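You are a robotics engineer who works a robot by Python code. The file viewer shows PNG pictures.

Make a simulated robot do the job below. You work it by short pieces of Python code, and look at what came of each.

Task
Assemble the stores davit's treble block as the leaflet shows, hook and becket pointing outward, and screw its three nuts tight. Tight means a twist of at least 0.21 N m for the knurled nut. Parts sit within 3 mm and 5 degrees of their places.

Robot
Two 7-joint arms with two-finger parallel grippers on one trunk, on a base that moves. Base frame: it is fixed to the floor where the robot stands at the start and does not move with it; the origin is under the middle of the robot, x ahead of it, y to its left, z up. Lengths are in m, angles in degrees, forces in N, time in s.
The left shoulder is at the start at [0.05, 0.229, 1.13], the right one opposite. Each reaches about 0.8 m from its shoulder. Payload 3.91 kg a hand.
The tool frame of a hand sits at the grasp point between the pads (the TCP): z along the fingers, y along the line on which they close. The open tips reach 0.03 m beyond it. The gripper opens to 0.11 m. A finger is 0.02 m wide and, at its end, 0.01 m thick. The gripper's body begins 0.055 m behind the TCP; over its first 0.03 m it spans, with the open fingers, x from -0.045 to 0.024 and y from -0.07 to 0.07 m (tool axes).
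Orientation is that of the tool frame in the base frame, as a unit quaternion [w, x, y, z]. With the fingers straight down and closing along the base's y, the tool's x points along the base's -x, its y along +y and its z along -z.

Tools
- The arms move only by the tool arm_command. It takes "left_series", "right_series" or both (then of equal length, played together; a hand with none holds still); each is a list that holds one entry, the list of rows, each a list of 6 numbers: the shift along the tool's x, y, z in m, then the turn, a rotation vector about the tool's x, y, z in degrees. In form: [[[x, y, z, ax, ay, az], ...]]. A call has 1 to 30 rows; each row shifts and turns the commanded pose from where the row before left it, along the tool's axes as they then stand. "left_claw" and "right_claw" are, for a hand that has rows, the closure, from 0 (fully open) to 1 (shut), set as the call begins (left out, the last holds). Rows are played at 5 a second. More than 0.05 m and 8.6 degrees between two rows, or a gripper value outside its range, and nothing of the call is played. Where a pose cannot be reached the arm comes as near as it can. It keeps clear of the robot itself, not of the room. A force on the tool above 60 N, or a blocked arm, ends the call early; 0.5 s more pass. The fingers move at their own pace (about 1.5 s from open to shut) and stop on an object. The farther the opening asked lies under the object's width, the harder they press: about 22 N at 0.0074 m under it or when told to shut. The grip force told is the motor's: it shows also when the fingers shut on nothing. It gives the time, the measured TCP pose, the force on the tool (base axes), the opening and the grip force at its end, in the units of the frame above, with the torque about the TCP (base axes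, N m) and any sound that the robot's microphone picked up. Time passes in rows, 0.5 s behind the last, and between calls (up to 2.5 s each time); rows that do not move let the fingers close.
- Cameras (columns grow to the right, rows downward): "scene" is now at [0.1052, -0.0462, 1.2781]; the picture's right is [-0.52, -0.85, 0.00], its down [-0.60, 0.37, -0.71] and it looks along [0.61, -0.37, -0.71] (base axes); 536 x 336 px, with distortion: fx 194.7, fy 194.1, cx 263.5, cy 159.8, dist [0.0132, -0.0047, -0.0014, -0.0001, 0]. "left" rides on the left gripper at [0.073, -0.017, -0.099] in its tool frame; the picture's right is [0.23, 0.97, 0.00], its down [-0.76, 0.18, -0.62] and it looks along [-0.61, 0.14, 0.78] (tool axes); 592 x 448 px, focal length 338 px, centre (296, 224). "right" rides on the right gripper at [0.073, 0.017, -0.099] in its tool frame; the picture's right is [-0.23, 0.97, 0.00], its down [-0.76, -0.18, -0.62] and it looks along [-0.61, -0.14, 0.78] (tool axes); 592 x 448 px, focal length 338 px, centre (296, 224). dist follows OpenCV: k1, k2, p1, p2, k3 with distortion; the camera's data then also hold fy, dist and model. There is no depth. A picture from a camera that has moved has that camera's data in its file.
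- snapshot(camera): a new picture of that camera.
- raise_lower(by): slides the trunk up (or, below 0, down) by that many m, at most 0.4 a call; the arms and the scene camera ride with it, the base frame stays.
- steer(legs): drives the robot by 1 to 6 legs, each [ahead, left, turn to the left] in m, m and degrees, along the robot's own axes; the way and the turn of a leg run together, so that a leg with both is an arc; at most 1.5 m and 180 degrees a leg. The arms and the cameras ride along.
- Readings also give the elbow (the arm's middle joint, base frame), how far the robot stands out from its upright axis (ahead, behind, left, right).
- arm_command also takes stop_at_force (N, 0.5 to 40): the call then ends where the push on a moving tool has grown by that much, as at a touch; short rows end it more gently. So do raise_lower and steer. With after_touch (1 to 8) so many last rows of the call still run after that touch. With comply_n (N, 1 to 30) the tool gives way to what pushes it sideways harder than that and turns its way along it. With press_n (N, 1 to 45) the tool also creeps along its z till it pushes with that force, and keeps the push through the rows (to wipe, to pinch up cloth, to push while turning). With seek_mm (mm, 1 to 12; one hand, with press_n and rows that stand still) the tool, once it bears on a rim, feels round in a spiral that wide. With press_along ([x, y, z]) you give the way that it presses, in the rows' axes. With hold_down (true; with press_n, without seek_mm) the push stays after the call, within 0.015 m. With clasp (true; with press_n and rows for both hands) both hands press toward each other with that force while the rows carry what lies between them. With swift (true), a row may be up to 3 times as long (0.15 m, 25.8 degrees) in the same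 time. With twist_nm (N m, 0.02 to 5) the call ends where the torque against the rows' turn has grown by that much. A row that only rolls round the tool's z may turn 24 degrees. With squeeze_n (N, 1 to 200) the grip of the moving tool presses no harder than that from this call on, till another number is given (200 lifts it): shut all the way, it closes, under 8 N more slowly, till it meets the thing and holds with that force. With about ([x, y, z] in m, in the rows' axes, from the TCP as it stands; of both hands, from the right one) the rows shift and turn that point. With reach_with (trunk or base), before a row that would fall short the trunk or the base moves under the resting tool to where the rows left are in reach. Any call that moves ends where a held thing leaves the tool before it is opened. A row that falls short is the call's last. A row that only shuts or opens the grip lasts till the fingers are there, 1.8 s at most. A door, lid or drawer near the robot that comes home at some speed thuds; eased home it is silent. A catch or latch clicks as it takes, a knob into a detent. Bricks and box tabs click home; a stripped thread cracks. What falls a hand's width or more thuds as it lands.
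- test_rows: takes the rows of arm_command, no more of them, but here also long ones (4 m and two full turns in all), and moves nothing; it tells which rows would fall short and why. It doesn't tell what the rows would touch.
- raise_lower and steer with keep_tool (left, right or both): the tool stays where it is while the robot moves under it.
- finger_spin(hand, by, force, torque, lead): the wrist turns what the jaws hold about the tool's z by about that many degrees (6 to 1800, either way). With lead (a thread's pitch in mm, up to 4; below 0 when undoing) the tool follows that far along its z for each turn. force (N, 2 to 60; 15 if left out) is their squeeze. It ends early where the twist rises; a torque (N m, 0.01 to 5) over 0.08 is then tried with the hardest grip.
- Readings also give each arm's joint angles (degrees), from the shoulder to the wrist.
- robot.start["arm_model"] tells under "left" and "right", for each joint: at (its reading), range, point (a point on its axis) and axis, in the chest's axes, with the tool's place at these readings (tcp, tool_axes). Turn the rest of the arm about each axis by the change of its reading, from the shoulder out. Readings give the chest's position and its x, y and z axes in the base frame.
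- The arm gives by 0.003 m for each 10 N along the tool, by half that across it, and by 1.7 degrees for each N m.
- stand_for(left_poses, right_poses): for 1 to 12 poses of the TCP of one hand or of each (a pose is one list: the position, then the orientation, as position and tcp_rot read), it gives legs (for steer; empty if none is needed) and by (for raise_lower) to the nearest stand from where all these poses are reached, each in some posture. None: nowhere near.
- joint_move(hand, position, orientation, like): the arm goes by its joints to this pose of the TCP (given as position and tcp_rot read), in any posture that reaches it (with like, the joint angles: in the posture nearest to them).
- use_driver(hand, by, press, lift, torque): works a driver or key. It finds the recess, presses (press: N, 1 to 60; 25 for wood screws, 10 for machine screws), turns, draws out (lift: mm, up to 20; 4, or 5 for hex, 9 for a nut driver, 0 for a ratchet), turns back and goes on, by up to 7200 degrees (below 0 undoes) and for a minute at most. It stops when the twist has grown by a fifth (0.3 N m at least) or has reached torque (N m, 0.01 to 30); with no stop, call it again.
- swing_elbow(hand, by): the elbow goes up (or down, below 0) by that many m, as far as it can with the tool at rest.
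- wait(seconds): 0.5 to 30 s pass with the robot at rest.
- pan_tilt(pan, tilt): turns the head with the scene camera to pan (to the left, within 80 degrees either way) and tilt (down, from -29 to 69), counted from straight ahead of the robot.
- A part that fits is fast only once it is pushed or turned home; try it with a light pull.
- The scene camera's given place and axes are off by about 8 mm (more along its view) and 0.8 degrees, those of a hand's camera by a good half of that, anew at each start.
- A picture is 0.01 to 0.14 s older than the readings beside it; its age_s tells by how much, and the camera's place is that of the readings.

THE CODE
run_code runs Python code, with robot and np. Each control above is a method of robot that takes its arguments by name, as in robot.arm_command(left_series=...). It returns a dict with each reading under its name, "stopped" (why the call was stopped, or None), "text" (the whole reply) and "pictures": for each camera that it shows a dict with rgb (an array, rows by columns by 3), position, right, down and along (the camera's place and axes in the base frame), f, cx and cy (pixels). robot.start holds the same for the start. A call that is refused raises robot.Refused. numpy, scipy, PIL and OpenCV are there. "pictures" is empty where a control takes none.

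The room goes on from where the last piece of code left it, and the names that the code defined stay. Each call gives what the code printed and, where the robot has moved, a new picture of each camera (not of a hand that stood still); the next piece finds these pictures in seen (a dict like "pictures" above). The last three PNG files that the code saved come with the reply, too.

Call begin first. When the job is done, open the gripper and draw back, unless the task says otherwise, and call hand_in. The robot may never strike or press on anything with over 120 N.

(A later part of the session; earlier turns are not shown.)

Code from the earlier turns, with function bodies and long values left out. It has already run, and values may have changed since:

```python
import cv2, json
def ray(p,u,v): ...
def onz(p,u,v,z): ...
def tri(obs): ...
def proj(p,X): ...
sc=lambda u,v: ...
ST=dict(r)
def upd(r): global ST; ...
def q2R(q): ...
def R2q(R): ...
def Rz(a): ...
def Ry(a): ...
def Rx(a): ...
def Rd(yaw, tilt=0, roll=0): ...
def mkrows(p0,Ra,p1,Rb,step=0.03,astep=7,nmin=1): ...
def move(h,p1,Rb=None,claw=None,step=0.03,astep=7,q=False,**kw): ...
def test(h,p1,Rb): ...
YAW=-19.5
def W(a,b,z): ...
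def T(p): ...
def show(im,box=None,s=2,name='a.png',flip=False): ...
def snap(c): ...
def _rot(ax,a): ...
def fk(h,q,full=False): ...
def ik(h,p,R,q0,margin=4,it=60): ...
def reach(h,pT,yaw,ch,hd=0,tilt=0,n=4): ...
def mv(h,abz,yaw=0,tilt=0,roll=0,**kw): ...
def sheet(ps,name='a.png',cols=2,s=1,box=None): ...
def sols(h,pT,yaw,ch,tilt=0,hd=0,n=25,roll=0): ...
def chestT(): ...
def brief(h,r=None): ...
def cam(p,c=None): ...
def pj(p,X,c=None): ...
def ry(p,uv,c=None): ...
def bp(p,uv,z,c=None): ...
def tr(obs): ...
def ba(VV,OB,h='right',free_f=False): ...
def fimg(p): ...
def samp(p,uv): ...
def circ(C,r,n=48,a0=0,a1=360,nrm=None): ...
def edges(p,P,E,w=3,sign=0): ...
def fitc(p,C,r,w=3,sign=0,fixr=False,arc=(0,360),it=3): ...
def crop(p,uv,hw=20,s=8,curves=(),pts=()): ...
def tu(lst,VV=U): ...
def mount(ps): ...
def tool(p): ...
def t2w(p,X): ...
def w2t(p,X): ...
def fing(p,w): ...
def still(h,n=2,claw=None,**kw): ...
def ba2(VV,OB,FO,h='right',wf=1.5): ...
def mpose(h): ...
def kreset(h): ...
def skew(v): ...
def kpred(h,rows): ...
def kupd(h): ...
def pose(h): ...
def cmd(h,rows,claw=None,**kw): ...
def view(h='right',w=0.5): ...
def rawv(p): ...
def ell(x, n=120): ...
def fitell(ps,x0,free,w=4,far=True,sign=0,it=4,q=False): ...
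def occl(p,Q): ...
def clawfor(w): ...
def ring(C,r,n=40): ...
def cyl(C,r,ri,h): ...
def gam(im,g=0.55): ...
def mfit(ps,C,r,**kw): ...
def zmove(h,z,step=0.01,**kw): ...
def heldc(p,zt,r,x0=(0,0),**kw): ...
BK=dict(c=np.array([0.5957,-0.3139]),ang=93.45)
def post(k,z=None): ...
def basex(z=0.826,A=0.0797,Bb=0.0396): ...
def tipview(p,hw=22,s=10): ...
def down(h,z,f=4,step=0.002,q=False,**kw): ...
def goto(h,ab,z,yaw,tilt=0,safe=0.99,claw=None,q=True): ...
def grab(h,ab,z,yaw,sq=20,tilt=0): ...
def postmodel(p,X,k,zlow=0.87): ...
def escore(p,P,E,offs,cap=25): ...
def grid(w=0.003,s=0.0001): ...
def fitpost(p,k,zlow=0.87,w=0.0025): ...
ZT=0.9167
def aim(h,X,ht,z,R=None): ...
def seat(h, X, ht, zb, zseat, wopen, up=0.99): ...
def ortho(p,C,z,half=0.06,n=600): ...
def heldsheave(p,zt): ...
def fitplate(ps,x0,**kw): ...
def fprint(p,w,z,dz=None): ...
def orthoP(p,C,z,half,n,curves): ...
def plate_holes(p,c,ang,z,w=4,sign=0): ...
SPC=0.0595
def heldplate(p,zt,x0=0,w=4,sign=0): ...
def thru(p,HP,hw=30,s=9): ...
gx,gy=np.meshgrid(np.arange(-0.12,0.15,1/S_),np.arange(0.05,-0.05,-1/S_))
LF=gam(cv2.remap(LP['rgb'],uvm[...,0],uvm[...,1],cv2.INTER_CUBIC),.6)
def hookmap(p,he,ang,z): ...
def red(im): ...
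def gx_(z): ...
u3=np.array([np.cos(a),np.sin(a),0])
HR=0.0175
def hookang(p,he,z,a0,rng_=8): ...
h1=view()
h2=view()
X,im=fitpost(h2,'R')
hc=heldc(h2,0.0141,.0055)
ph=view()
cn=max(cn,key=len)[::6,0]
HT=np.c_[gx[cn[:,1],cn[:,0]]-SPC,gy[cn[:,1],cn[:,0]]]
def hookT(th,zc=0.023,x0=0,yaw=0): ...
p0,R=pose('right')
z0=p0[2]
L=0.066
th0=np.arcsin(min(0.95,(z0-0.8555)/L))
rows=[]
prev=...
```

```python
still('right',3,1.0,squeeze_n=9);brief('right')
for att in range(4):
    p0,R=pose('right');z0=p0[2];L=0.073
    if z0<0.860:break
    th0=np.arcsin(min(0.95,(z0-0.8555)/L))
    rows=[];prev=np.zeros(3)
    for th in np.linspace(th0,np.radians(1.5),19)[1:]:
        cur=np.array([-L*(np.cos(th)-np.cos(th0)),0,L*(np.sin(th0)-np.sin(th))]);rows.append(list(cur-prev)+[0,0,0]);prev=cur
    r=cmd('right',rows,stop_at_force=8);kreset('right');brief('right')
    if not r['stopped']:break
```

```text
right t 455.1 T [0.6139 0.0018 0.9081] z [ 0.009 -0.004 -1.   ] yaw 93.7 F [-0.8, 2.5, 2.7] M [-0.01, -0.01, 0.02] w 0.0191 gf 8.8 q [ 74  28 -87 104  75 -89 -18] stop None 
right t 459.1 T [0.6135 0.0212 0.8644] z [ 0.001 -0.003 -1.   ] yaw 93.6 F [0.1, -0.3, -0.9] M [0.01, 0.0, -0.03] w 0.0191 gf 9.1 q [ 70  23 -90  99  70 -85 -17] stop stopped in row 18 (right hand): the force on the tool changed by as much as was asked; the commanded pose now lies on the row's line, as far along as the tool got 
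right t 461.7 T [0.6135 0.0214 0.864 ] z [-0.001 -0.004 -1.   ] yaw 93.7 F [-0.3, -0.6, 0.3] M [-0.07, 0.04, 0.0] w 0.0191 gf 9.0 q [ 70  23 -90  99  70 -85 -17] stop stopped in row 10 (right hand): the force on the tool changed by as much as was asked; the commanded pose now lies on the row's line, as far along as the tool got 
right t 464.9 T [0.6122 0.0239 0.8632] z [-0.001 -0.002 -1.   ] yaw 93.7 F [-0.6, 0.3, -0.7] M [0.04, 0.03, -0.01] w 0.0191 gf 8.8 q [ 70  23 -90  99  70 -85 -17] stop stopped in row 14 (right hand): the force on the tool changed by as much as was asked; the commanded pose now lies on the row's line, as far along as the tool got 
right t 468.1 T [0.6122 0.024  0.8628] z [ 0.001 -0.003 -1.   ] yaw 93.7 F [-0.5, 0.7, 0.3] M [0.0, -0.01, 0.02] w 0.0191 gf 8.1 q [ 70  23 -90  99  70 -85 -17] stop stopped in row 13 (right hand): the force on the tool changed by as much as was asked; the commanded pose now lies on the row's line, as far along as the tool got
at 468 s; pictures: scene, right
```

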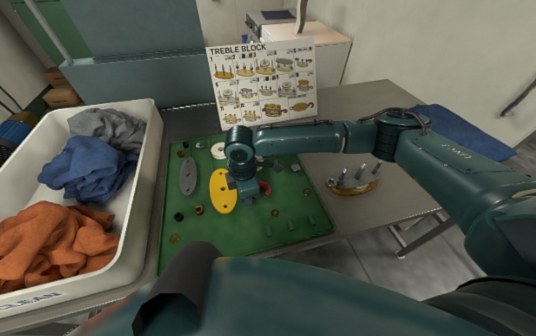

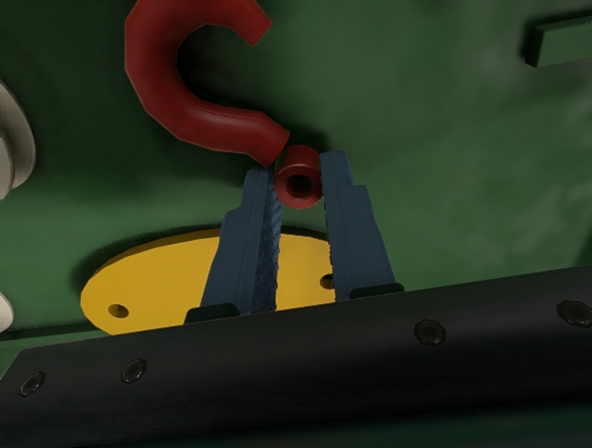

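```python
still('right',2,clawfor(0.04));zmove('right',0.91,q=True);pa=view()
he0=bp(pa,(297,135),0.8412)
mv('right',(0.62,0.0,0.92),30,claw=0,q=True);mv('right',(0.625,0.0,0.91),-25,q=True);pb=view()
he,e,rr=mfit([pa,pb],[0.6122,0.024,0.8412],.0055,w=5);print(he,e,rr)
ha_=[hookang(p,he,0.8325,-66,12) for p in (pa,pb)];print(ha_)
HANG=ha_[1][1]
def hk2w(he,ang,uv,z): return np.c_[he[:2]+np.atleast_2d(uv)@Rz(ang)[:2,:2].T,np.full(len(np.atleast_2d(uv)),z)]
g=hk2w(he,HANG,[0.0338,0.0107],0.83)[0]
mv('right',(g[0],g[1],0.885),HANG+43,claw=clawfor(0.028));pc=view()
sheet([orthoP(p,g,0.8325,0.05,700,[fprint(pc,0.028,0.83),hk2w(he,HANG,HT,0.83)]) for p in (pb,pc)])
```

```text
[0.6126 0.0216 0.842 ] [0.3 0.3] 0.005416463468955681
[(np.float64(0.8459542615723733), np.float64(-62.0)), (np.float64(0.7817753692193155), np.float64(-64.0))]
right t 476.8 T [ 0.637  -0.0042  0.8849] z [-0.001  0.    -1.   ] yaw -20.9 F [0.1, -0.5, 0.2] M [-0.04, 0.02, -0.01] w 0.0892 gf 0.1 q [ 63  26 -77  98  66 -94  89] stop None
at 477 s; pictures: scene, right, a.png
```

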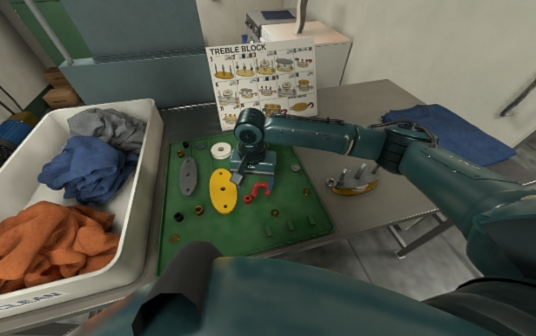

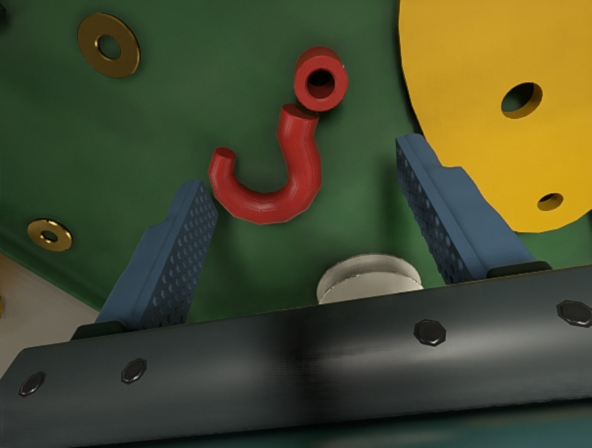

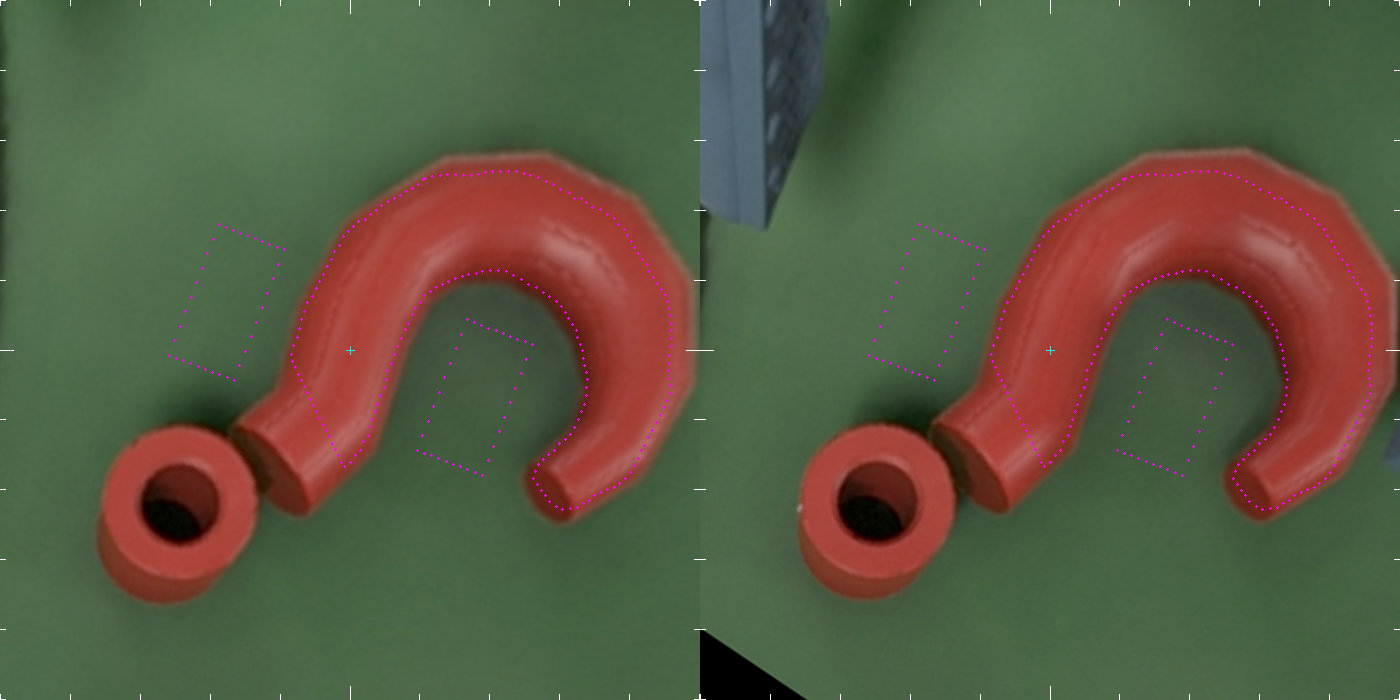

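```python
still('right',4,clawfor(0.028),squeeze_n=200);brief('right')
HANG=-63.0;g=hk2w(he,HANG,[0.0345,0.0112],0.83)[0]
ok=grab('right',g[:2],0.8555,HANG+43,sq=200)
eye0=[0.033,0.0152]
if ok:
    p1=view(w=0);zmove('right',0.865,step=0.003,q=True);zmove('right',0.92,step=0.01);p2=view(w=2)
    for p in(p1,p2): print(heldc(p,0.014,.0055,x0=eye0,w=5))
    sheet([p1,p2],s=1.4)
```

```text
right t 480.2 T [ 0.637  -0.0042  0.8849] z [-0.001  0.    -1.   ] yaw -20.9 F [-0.3, -0.5, 0.0] M [0.0, 0.02, -0.01] w 0.0287 gf 0.1 q [ 63  26 -77  98  66 -94  89] stop None 
right t 483.4 T [ 0.6384 -0.004   0.8555] z [ 0.     0.001 -1.   ] yaw -20.0 F [-0.7, 1.3, 0.4] M [-0.01, 0.0, -0.07] w 0.0161 gf 22.1 q [ 61  25 -78  95  64 -91  87] stop None 
right t 486.2 T [ 0.6387 -0.0041  0.92  ] z [ 0.  0. -1.] yaw -20.0 F [0.2, 0.6, -2.1] M [0.05, -0.03, -0.01] w 0.0161 gf 22.1 q [ 67  26 -75  99  70 -97  89] stop None 
(array([0.0334, 0.0145, 0.014 ]), np.float64(0.005364435518202456), 1.0)
(array([0.0334, 0.0145, 0.014 ]), np.float64(0.005412062540229555), 0.953125)
at 488 s; pictures: scene, right, a.png
```

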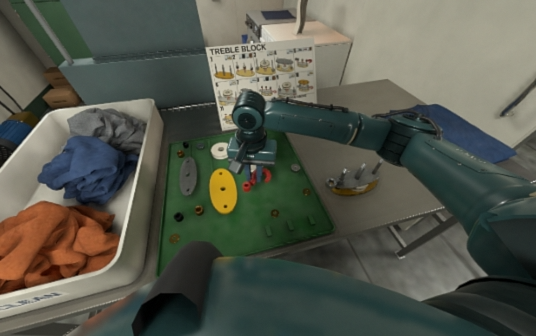

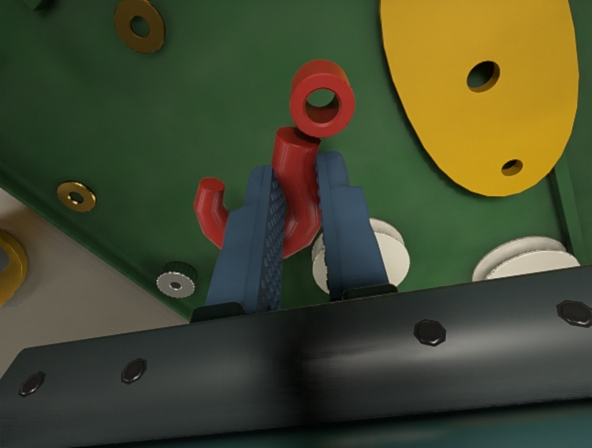

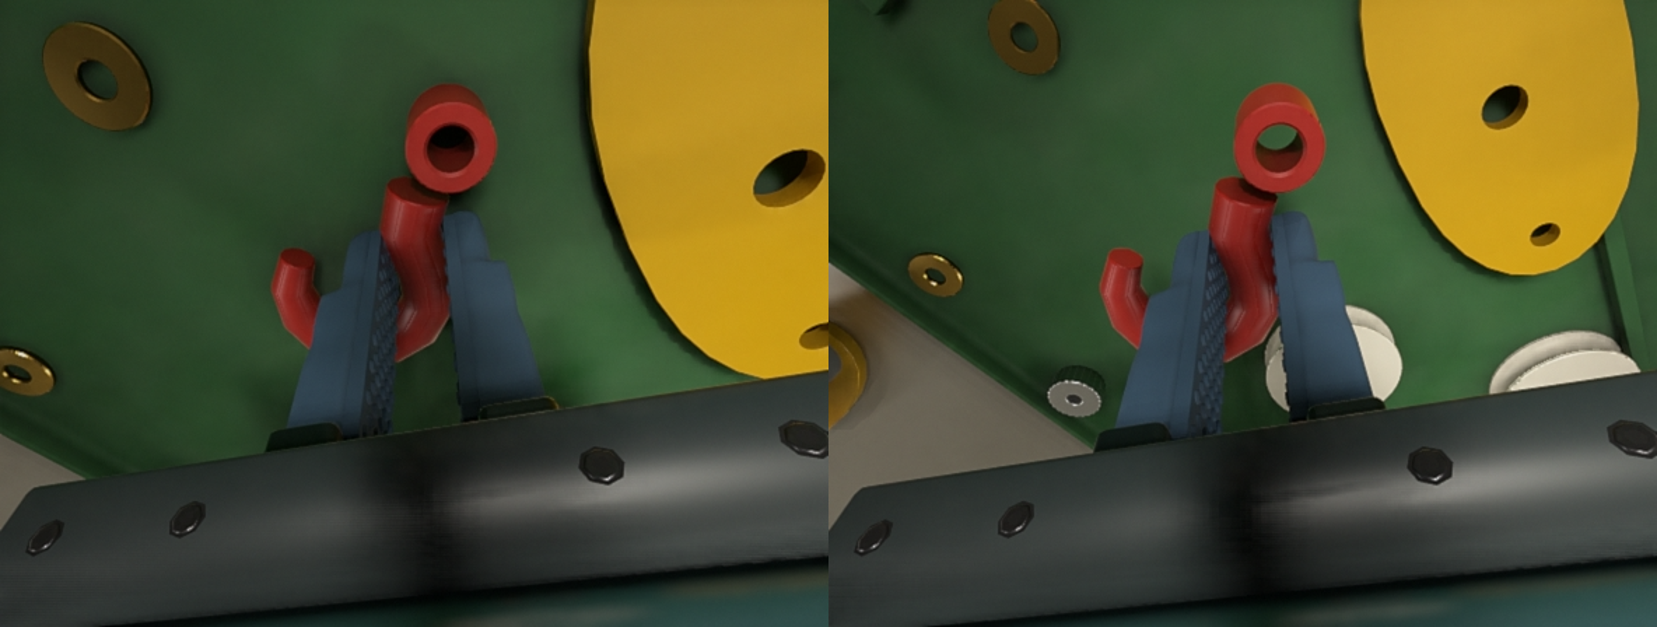

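```python
zmove('right',1.01,step=0.015,q=True)
Rh=Rd(YAW+BK['ang']-180+42.5);ht=np.array([0.0334,0.0145,0.014])
off=T(Rh@ht);mv('right',(*(post('R')[:2]-off[:2]+[0.008,-0.008]),1.01),BK['ang']-180+42.5,step=0.02);h2=view()
X,im=fitpost(h2,'R');print(X,post('R'));hc=heldc(h2,0.014,.0055,x0=ht[:2]);print(hc)
show(im,s=1.5)
```

```text
right t 494.8 T [ 0.6214 -0.4149  1.0094] z [ 0.     0.001 -1.   ] yaw -43.9 F [0.6, -0.4, -1.6] M [0.0, -0.07, 0.0] w 0.0161 gf 22.5 q [ 71  79 -66  92  87 -95  56] stop None 
[ 0.5983 -0.3742  0.9167] [ 0.5991 -0.3729  0.9167]
(array([0.0334, 0.0145, 0.014 ]), np.float64(0.005411302980810201), 1.0)
at 495 s; pictures: scene, right, a.png
```

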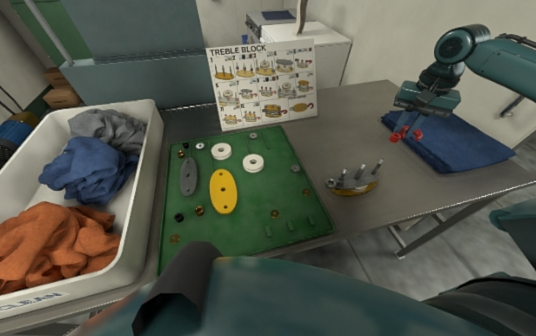

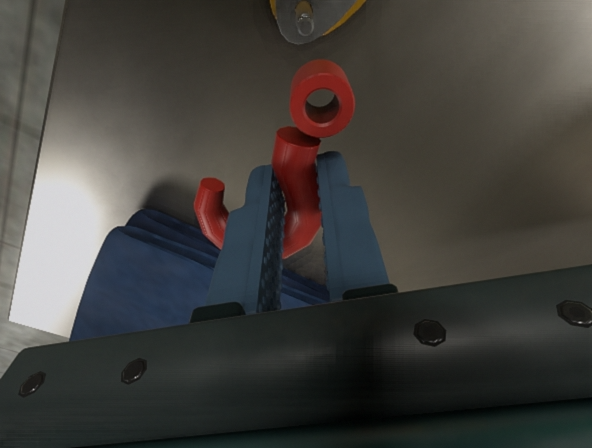

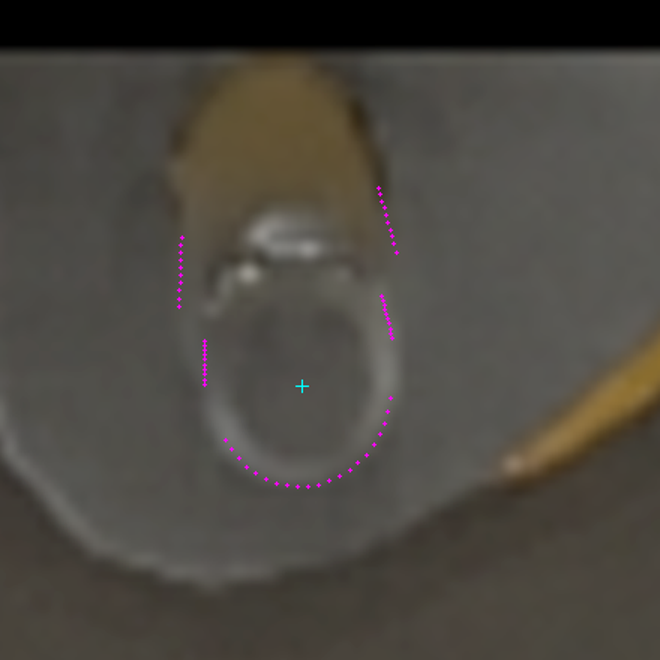

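```python
X=X+[0,0.0003,0];zb=0.0317
aim('right',X,ht,0.985);aim('right',X,ht,ZT+zb+0.003);h3=view()
im=gam(crop(h3,pj(h3,t2w(h3,ht)),40,8,[ring(X,.0031),ring(t2w(h3,ht),.0055),ring(t2w(h3,ht+[0,0,.0175]),.0055)]))
r=down('right',ZT+zb-0.027)
if not r['stopped']: r=down('right',0.8497+zb+0.005,step=0.004)
if not r['stopped']: r=down('right',0.8497+zb-0.004,f=3,step=0.001)
print('underside',pose('right')[0][2]-zb);h4=view(w=0)
sheet([im,gam(crop(h4,pj(h4,t2w(h4,ht)),80,4))])
```

```text
right t 501.0 T [ 0.6123 -0.4073  0.9214] z [-0.     0.001 -1.   ] yaw -43.9 F [0.6, 0.3, -1.7] M [0.05, 0.0, 0.02] w 0.0161 gf 21.5 q [ 61  79 -70  94  84 -81  58] stop None 
right t 503.3 T [ 0.6124 -0.4073  0.8865] z [-0.     0.001 -1.   ] yaw -43.9 F [-0.9, -0.6, -1.7] M [-0.02, 0.0, 0.03] w 0.0161 gf 21.3 q [ 59  78 -74  92  83 -76  58] stop None 
right t 505.4 T [ 0.6124 -0.4073  0.8823] z [-0.     0.001 -1.   ] yaw -43.9 F [-0.3, 0.2, -1.1] M [0.01, 0.01, 0.0] w 0.0161 gf 22.1 q [ 59  78 -74  91  83 -75  58] stop stopped in row 8 (right hand): the force on the tool changed by as much as was asked; the commanded pose now lies on the row's line, as far along as the tool got 
underside 0.8506
at 505 s; pictures: scene, right, a.png
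```

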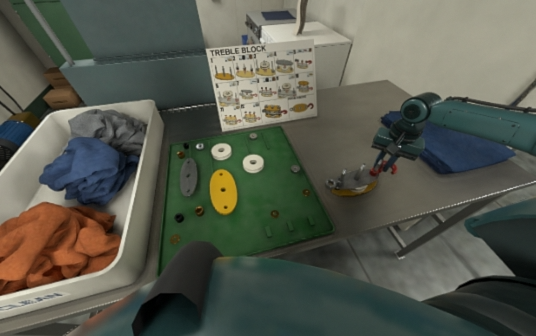

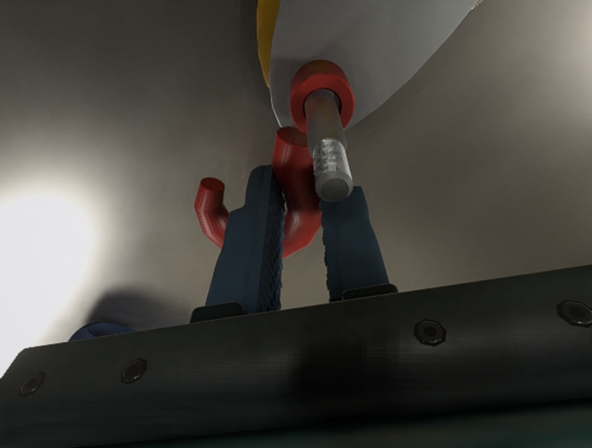

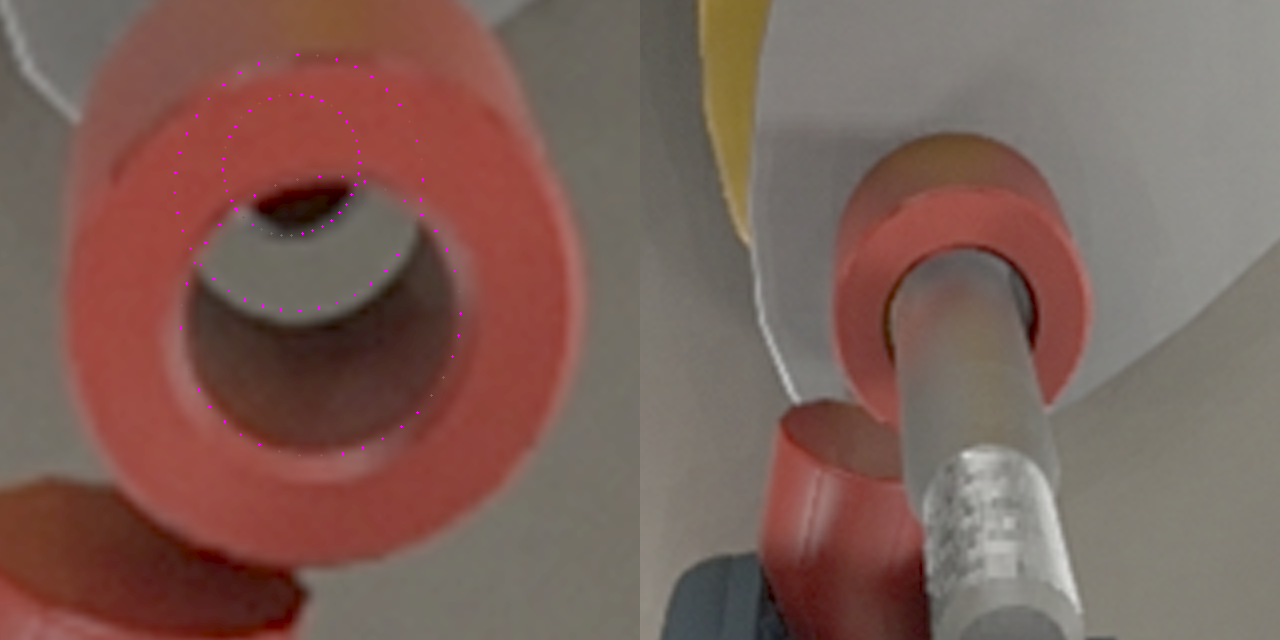

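```python
still('right',3,clawfor(0.027));zmove('right',0.91,step=0.006,q=True);zmove('right',0.99,step=0.02,q=True)
mv('right',(0.58,-0.39,0.99),0,claw=0,q=True);pa=view()
mv('right',(0.57,-0.27,0.99),0,q=True);pb=view()
def blockfit(ps,keys,zlow=0.88):
    obs=[(k,fitpost(p,k,zlow)[0]) for p,ks in zip(ps,keys) for k in ks]
    for k,X in obs: print(' ',k,X[:2],np.round((X-post(k))[:2]*1000,1))
    return obs
blockfit([pa,pb],['RC','CL'])
print(hookang(pa,post('R'),0.857,BK['ang']-180),BK['ang']-180)
sheet([orthoP(pa,post('R')+[0,-.03,0],0.857,0.07,700,[hk2w(post('R'),BK['ang']-180,HT,0.857)]),orthoP(pb,post('L')+[0,0,0],0.867,0.07,700,[ring(post('L',0.867)+u3*.0304,.0145)])])
```

```text
R [ 0.5974 -0.3736] [-1.7 -0.7]
  C [ 0.593  -0.3154] [-2.5 -1.9]
  C [ 0.5957 -0.3127] [0.2 0.8]
  L [ 0.5917 -0.2538] [-0.2  0.3]
(np.float64(0.7826267736179207), np.float64(-87.0)) -86.5
at 513 s; pictures: scene, right, a.png
```

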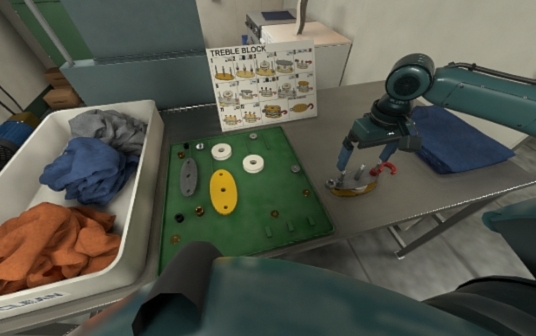

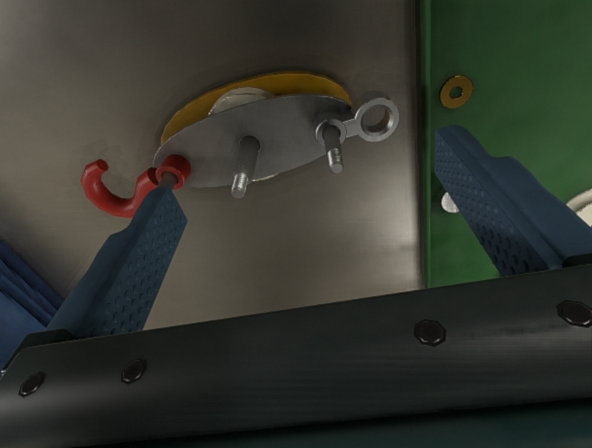

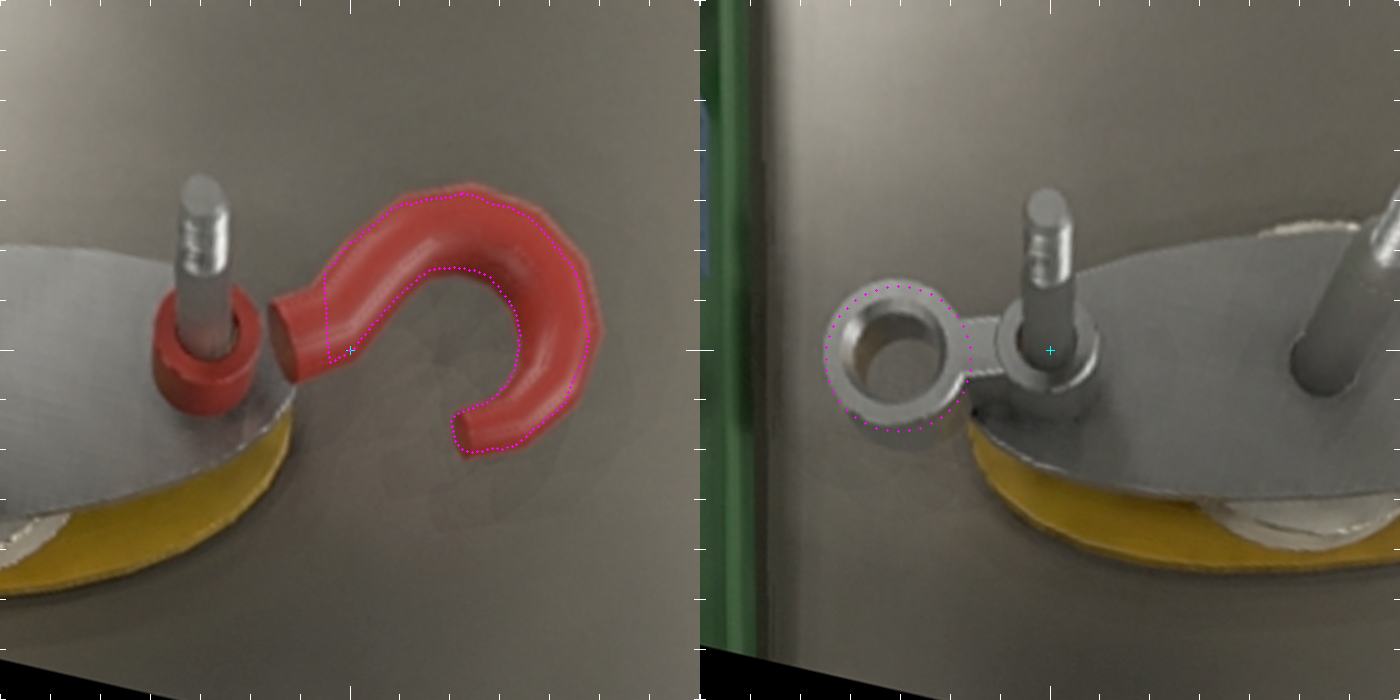

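```python
def pickring(ab,yaw,kind,wopen=0.036,ztcp=0.857,safe=0.99,ztop=0.8412,tilt=0):
    ri,sg={'bush':(.0074,1),'sp':(.0056,0)}[kind]
    goto('right',ab,0.89,yaw,claw=clawfor(wopen),safe=safe);pa=view()
    o=fitc(pa,[ab[0],ab[1],ztop],ri,5,sg);o=fitc(pa,o[0],ri,2,sg);print('found',o)
    ims=[gam(crop(pa,pj(pa,o[0]),44,5,cyl(o[0],.0107,ri,HR)))]
    if o[2]<0.55 or abs(o[1]-ri)>0.0006 or not grab('right',o[0][:2],ztcp,yaw): sheet(ims,cols=1);return None,ims
    zt=pose('right')[0][2]-ztop
    zmove('right',0.91,q=True);p2=view();hc=heldc(p2,zt,ri,sign=sg);print('held',hc)
    ims.append(gam(crop(p2,pj(p2,t2w(p2,[0,0,.022])),44,5,cyl(t2w(p2,hc[0]),.0107,ri,HR))))
    return hc[0],ims
def overpost(k,z=0.99,yaw=None,zlow=0.88):
    goto('right',post(k)[:2],z,BK['ang'] if yaw is None else yaw);h2=view();X,im=fitpost(h2,k,zlow);print('post',k,X,np.round((X-post(k))*1000,1));return X,im
ht,ims=pickring((0.6115,0.160),90,'bush')
if ht is not None:
    X,im=overpost('C');sheet(ims+[im],cols=3,s=1.2)
```

```text
found (array([0.6123, 0.1592, 0.8412]), np.float64(0.007365893260874263), 1.0)
right t 521.1 T [0.6121 0.1592 0.8571] z [-0.     0.001 -1.   ] yaw 90.0 F [0.5, 0.4, -0.7] M [-0.01, 0.04, -0.02] w 0.0202 gf 22.1 q [ 68  -1 -90  77  69 -85 -11] stop None 
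held None
Traceback (most recent call last):
  File "code82", line 14, in <module>
    ht,ims=pickring((0.6115,0.160),90,'bush')
           ~~~~~~~~^^^^^^^^^^^^^^^^^^^^^^^^^^
  File "code82", line 10, in pickring
    ims.append(gam(crop(p2,pj(p2,t2w(p2,[0,0,.022])),44,5,cyl(t2w(p2,hc[0]),.0107,ri,HR))))
                                                                     ~~^^^
TypeError: 'NoneType' object is not subscriptable
at 523 s; pictures: scene, right
```

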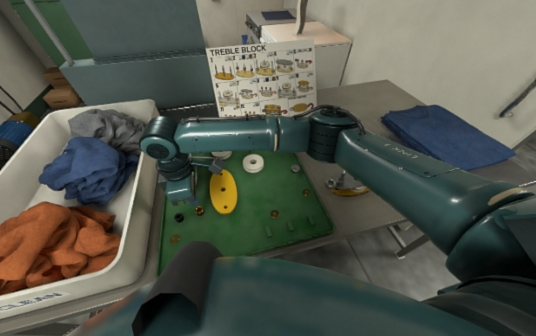

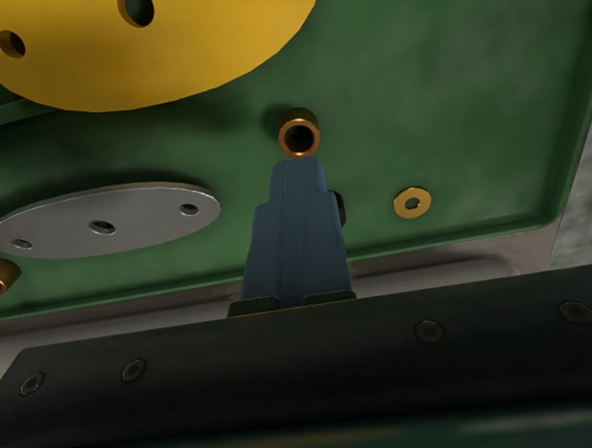

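```python
print(ST['text']);pz=view()
print(fitc(pz,[0.6123,0.1592,0.8412],.0074,5,1));brief('right')
show(gam(crop(pz,(300,150),70,6)))
```

```text
clock: 523.3
left_position: [0.5346, 0.1611, 1.2598]
left_tcp_rot: [0.0, 0.171, 0.985, 0.001]
left_wrist_force: [0.9, 0.2, -0.4]
left_mean force: [-0.11, 0.14, -0.03]
left_ft_torque: [0.0, -0.02, 0.01]
left_grip_width: 0.1101
left_grip_force: 0.0
left_joint angles: [158.4, 63.6, -109.0, 122.3, -41.3, 110.3, -117.7]
left_elbow: [0.4834, 0.4324, 1.3328]
right_position: [0.631, -0.0549, 0.91]
right_tcp_rot: [0.001, -0.577, 0.816, 0.002]
right_wrist_force: [0.5, -1.2, -0.1]
right_mean force: [-0.14, 0.03, 0.13]
right_ft_torque: [0.02, -0.02, -0.01]
right_grip_width: 0.0
right_grip_force: 16.7
right_joint angles: [72.7, -0.6, -86.0, 80.7, 72.4, -91.0, -9.4]
right_elbow: [0.4668, -0.3096, 1.1006]
trunk travel left (down, up): [-0.412, 0.091]
robot x, y, heading: [0.2098, -0.0013, -19.3]
stands out: [0.47, 0.295, 0.565, 0.295]
chest position: [0.2105, -0.0013, 1.1913]
chest axes: [[0.9434, -0.3316, 0.0], [0.3316, 0.9434, 0.0], [0.0, 0.0, 1.0]]
head pan, tilt: [-15.0, 48.1]
(array([0.6124, 0.1584, 0.8412]), np.float64(0.007532100362249044), 0.96875)
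right t 523.8 T [0.6123 0.1591 0.91  ] z [-0.     0.001 -1.   ] yaw 90.0 F [-0.2, 0.9, -0.2] M [-0.03, 0.0, 0.01] w 0.0 gf 16.1 q [ 73  -1 -86  81  72 -91  -9] stop None
at 524 s; pictures: scene, a.png
```

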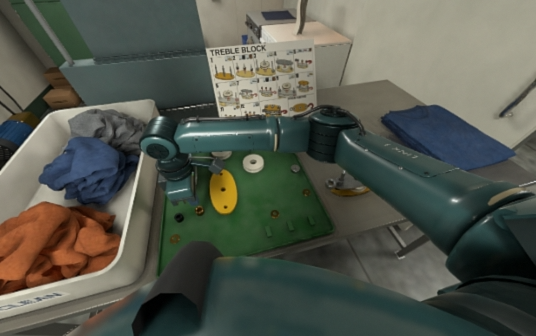

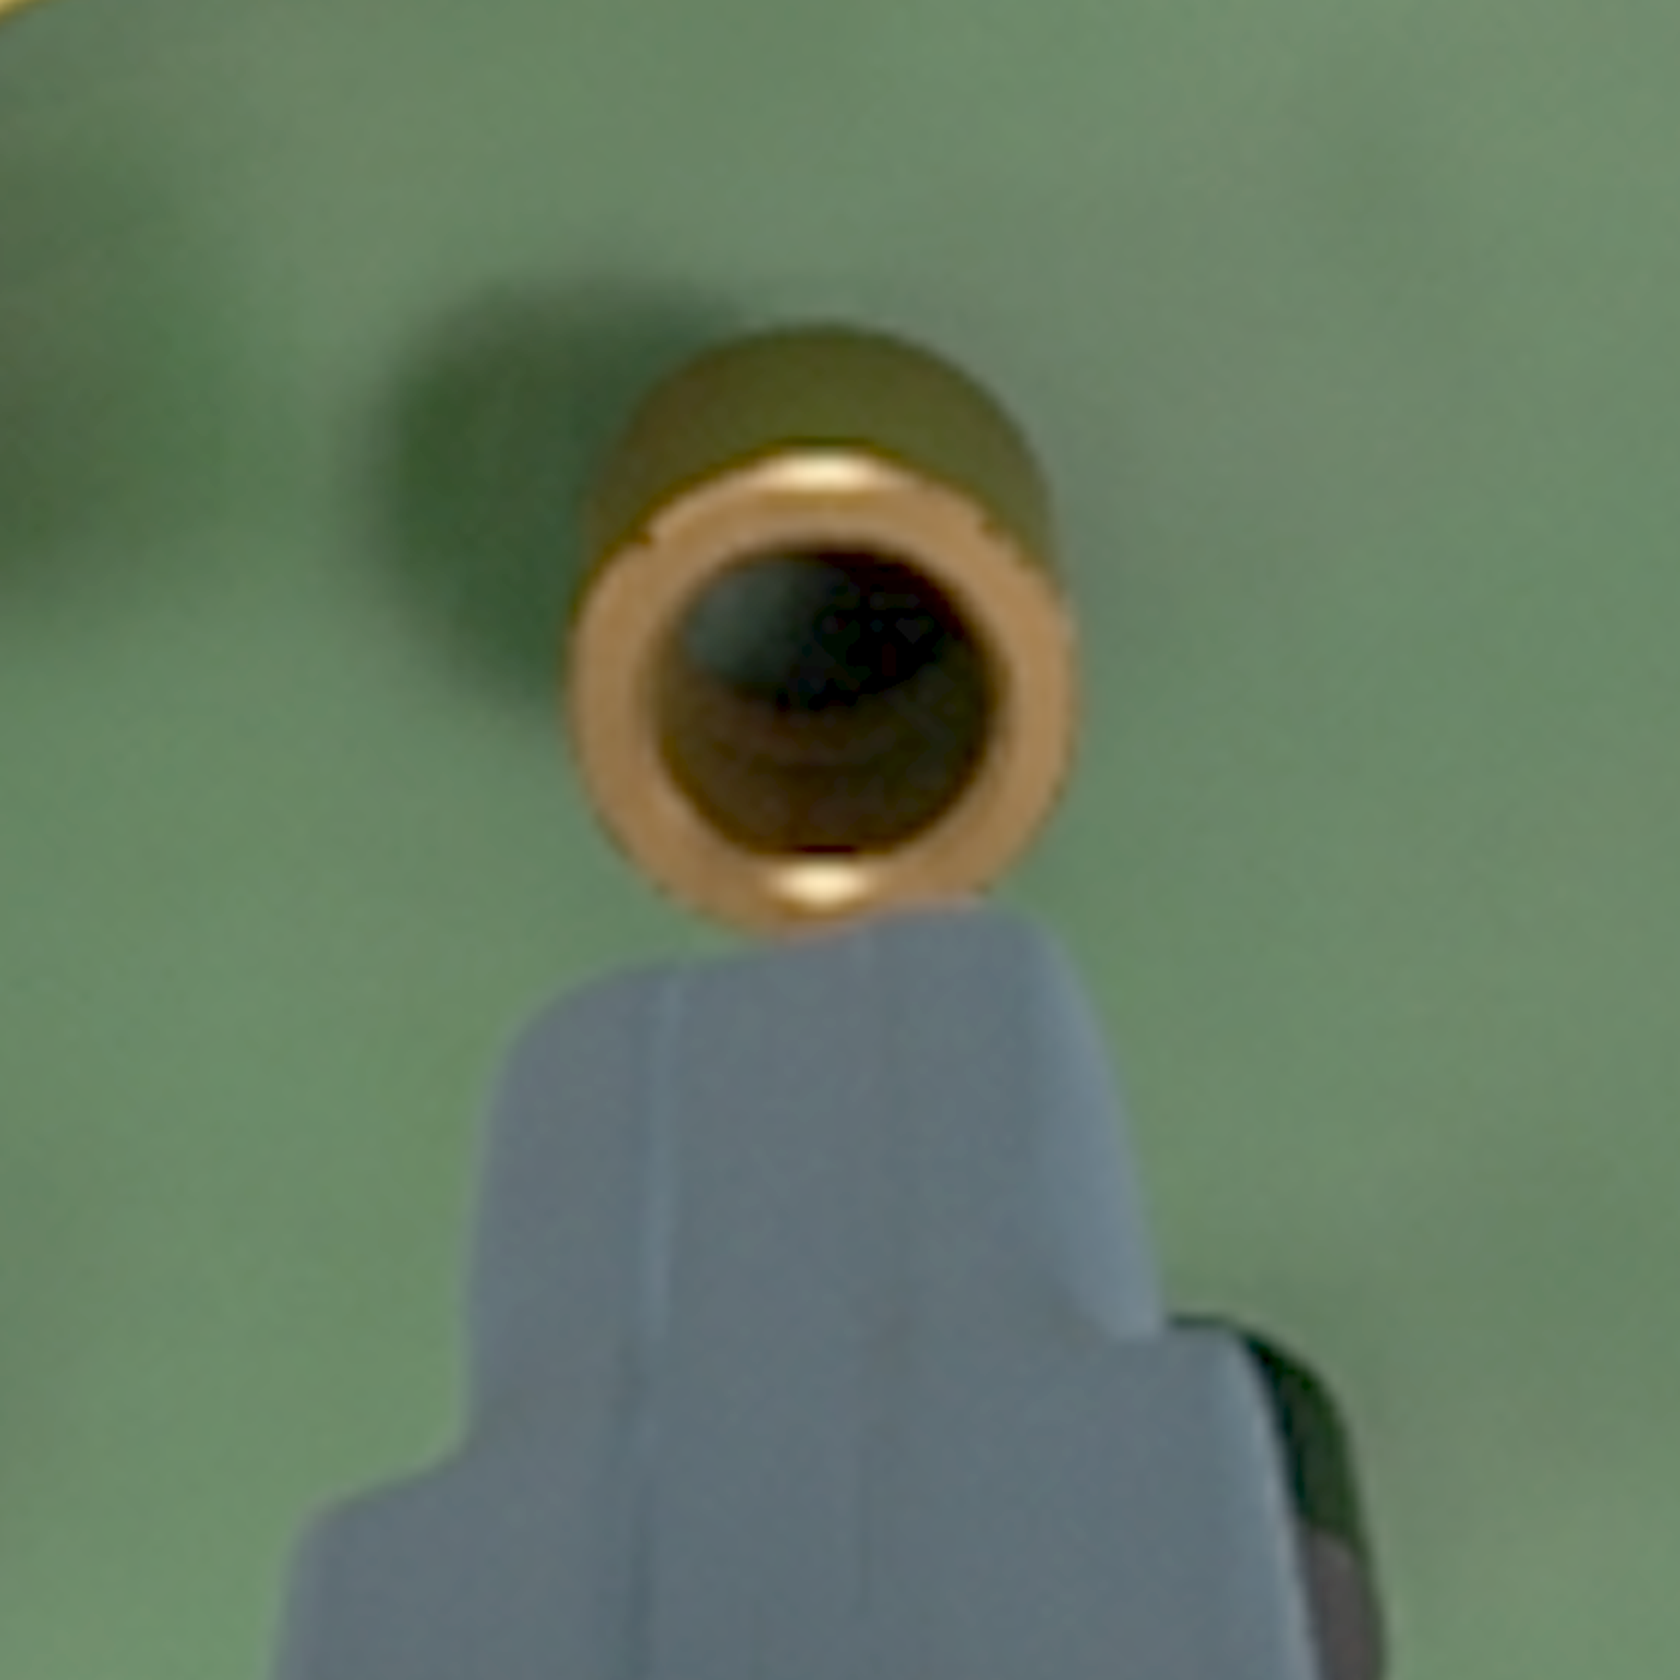

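```python
LOG=[]
_upd=upd
def upd(r):
    LOG.append((r.get('clock'),r.get('stopped'),r['text']))
    for l in r['text'].split('\n'):
        if any(w in l for w in('sound','heard','thud','click','crack','microphone')): print('!!',l)
    return _upd(r)
still('right',2,clawfor(0.036))
ok=grab('right',(0.6123,0.1588),0.859,90)
ps_=[view(w=0.5)];brief('right')
for dz in (0.002,0.003,0.005):
    cmd('right',[[0,0,-dz/2,0,0,0]]*2+[[0]*6]*2);brief('right');ps_.append(view(w=0))
sheet([gam(crop(p,(300,180),55,4)) for p in ps_],cols=4)
```

```text
right t 529.1 T [0.6123 0.1586 0.8591] z [ 0.  0. -1.] yaw 90.0 F [0.3, 0.1, 0.2] M [-0.03, 0.02, 0.01] w 0.0204 gf 22.3 q [ 68  -1 -90  77  69 -85 -11] stop None 
right t 529.6 T [0.6123 0.1586 0.8591] z [ 0.  0. -1.] yaw 90.0 F [0.3, 0.4, 0.6] M [-0.01, 0.03, -0.02] w 0.0204 gf 22.2 q [ 68  -1 -90  77  69 -85 -11] stop None 
right t 530.5 T [0.6123 0.1586 0.8611] z [-0.  0. -1.] yaw 90.0 F [0.2, 0.9, -0.3] M [0.01, -0.02, 0.0] w 0.0204 gf 21.5 q [ 69  -1 -90  77  69 -86 -11] stop None 
right t 531.4 T [0.6124 0.1586 0.8642] z [ 0.  0. -1.] yaw 90.0 F [-0.1, 0.2, -0.4] M [0.02, -0.01, -0.01] w 0.0204 gf 22.3 q [ 69  -1 -90  77  69 -86 -11] stop None 
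right t 532.3 T [0.6124 0.1586 0.8691] z [ 0.  0. -1.] yaw 90.0 F [0.2, -0.7, -0.3] M [-0.02, 0.0, 0.01] w 0.0204 gf 22.1 q [ 69  -1 -89  78  70 -86 -11] stop None
at 532 s; pictures: scene, right, a.png
```

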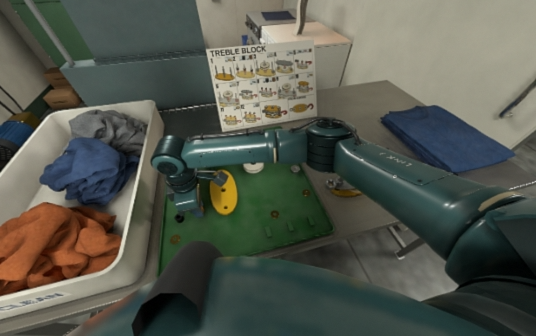

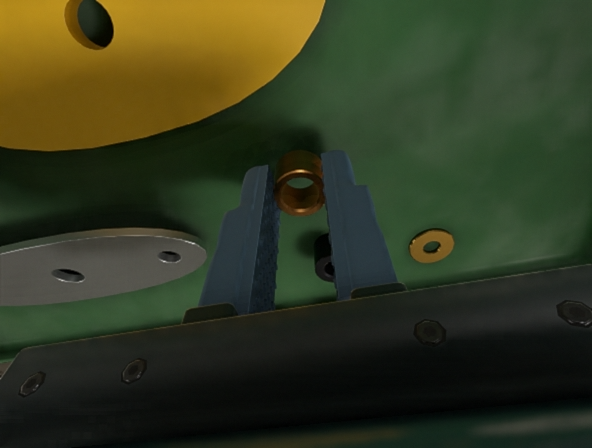

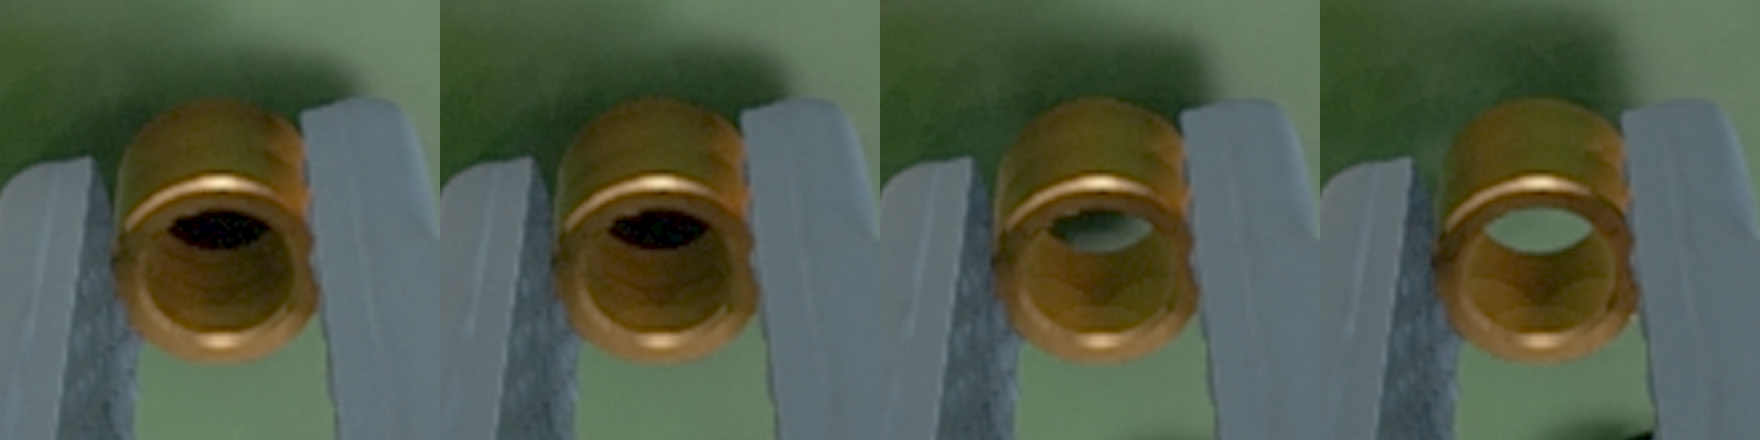

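```python
zmove('right',0.91,step=0.005);p2=view();ht=heldc(p2,0.0179,.0074,sign=1);print(ht);ht=ht[0]
X,im=overpost('C');brief('right');h2=view(w=0);print(heldc(h2,0.0179,.0074,sign=1))
sheet([gam(crop(h2,pj(h2,t2w(h2,[0,0,.022])),44,5,cyl(t2w(h2,ht),.0107,.0074,HR))),im],s=1.4)
```

```text
right t 534.5 T [0.6124 0.1586 0.91  ] z [ 0.  0. -1.] yaw 90.0 F [0.2, 0.2, 0.1] M [0.0, -0.04, -0.03] w 0.0204 gf 21.8 q [ 72   0 -86  81  72 -91  -9] stop None 
(array([0.0003, 0.0001, 0.0179]), np.float64(0.006942840748814265), 0.625)
post C [ 0.5946 -0.3126  0.9167] [-0.9  0.9  0. ]
right t 539.6 T [ 0.5957 -0.3139  0.99  ] z [ 0. -0. -1.] yaw 93.5 F [-0.5, 0.3, 1.0] M [0.01, 0.0, -0.02] w 0.0204 gf 22.3 q [ 72  78 -72 111  86 -92 -61] stop None 
(array([ 0.0002, -0.0001,  0.0179]), np.float64(0.006973129049412402), 0.75)
at 540 s; pictures: scene, right, a.png
```

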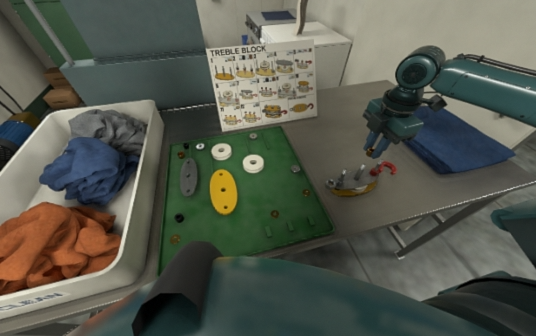

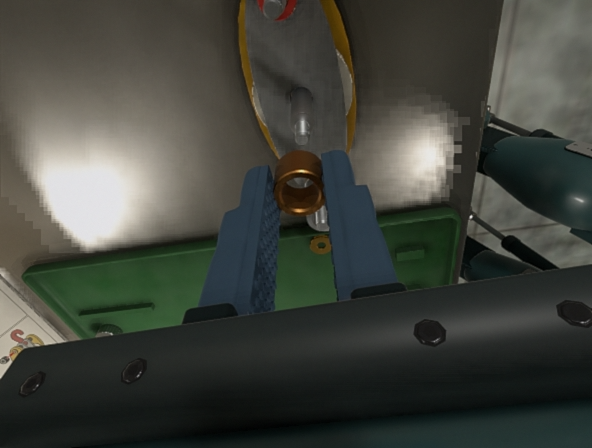

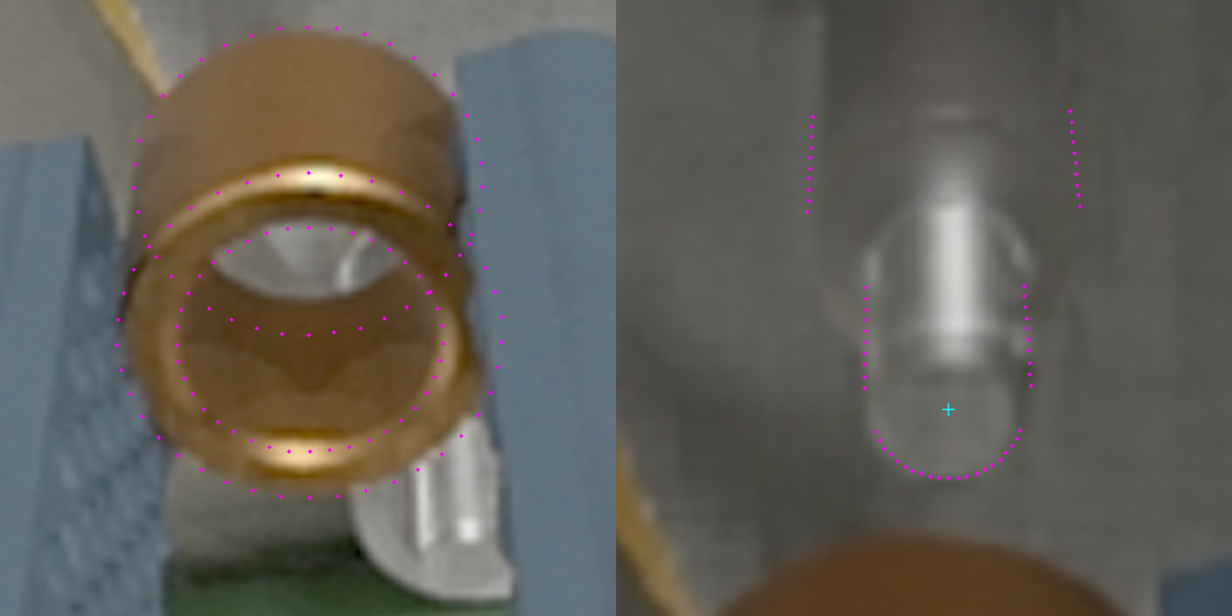

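```python
o=seat('right',X,[-0.0004,-0.0001,0.036],0.036,0.8500,0.036)
if o:
    pc=view();C=np.r_[X[:2],0.8675]
    sheet([gam(crop(p,pj(p,C),45,6,cyl(C,.0107,.0075,HR))) for p in (*o,pc)],cols=3);print(fitpost(pc,'C',0.88)[0])
```

```text
right t 544.1 T [ 0.5942 -0.313   0.9258] z [ 0. -0. -1.] yaw 93.5 F [-0.2, -0.2, 0.2] M [0.01, 0.03, 0.02] w 0.0204 gf 21.9 q [ 64  77 -75 110  81 -82 -61] stop None 
right t 546.2 T [ 0.5944 -0.313   0.89  ] z [ 0. -0. -1.] yaw 93.5 F [0.4, -1.4, 0.1] M [-0.04, 0.03, -0.01] w 0.0204 gf 21.6 q [ 61  75 -77 107  78 -78 -61] stop None 
right t 548.0 T [ 0.5944 -0.313   0.887 ] z [ 0. -0. -1.] yaw 93.5 F [0.5, -0.8, 0.4] M [0.0, 0.01, -0.03] w 0.0204 gf 21.8 q [ 60  75 -77 107  78 -77 -61] stop stopped in row 6 (right hand): the force on the tool changed by as much as was asked; the commanded pose now lies on the row's line, as far along as the tool got 
underside at 0.8510, expected 0.8500
[ 0.5956 -0.3137  0.9167]
at 551 s; pictures: scene, right, a.png
```

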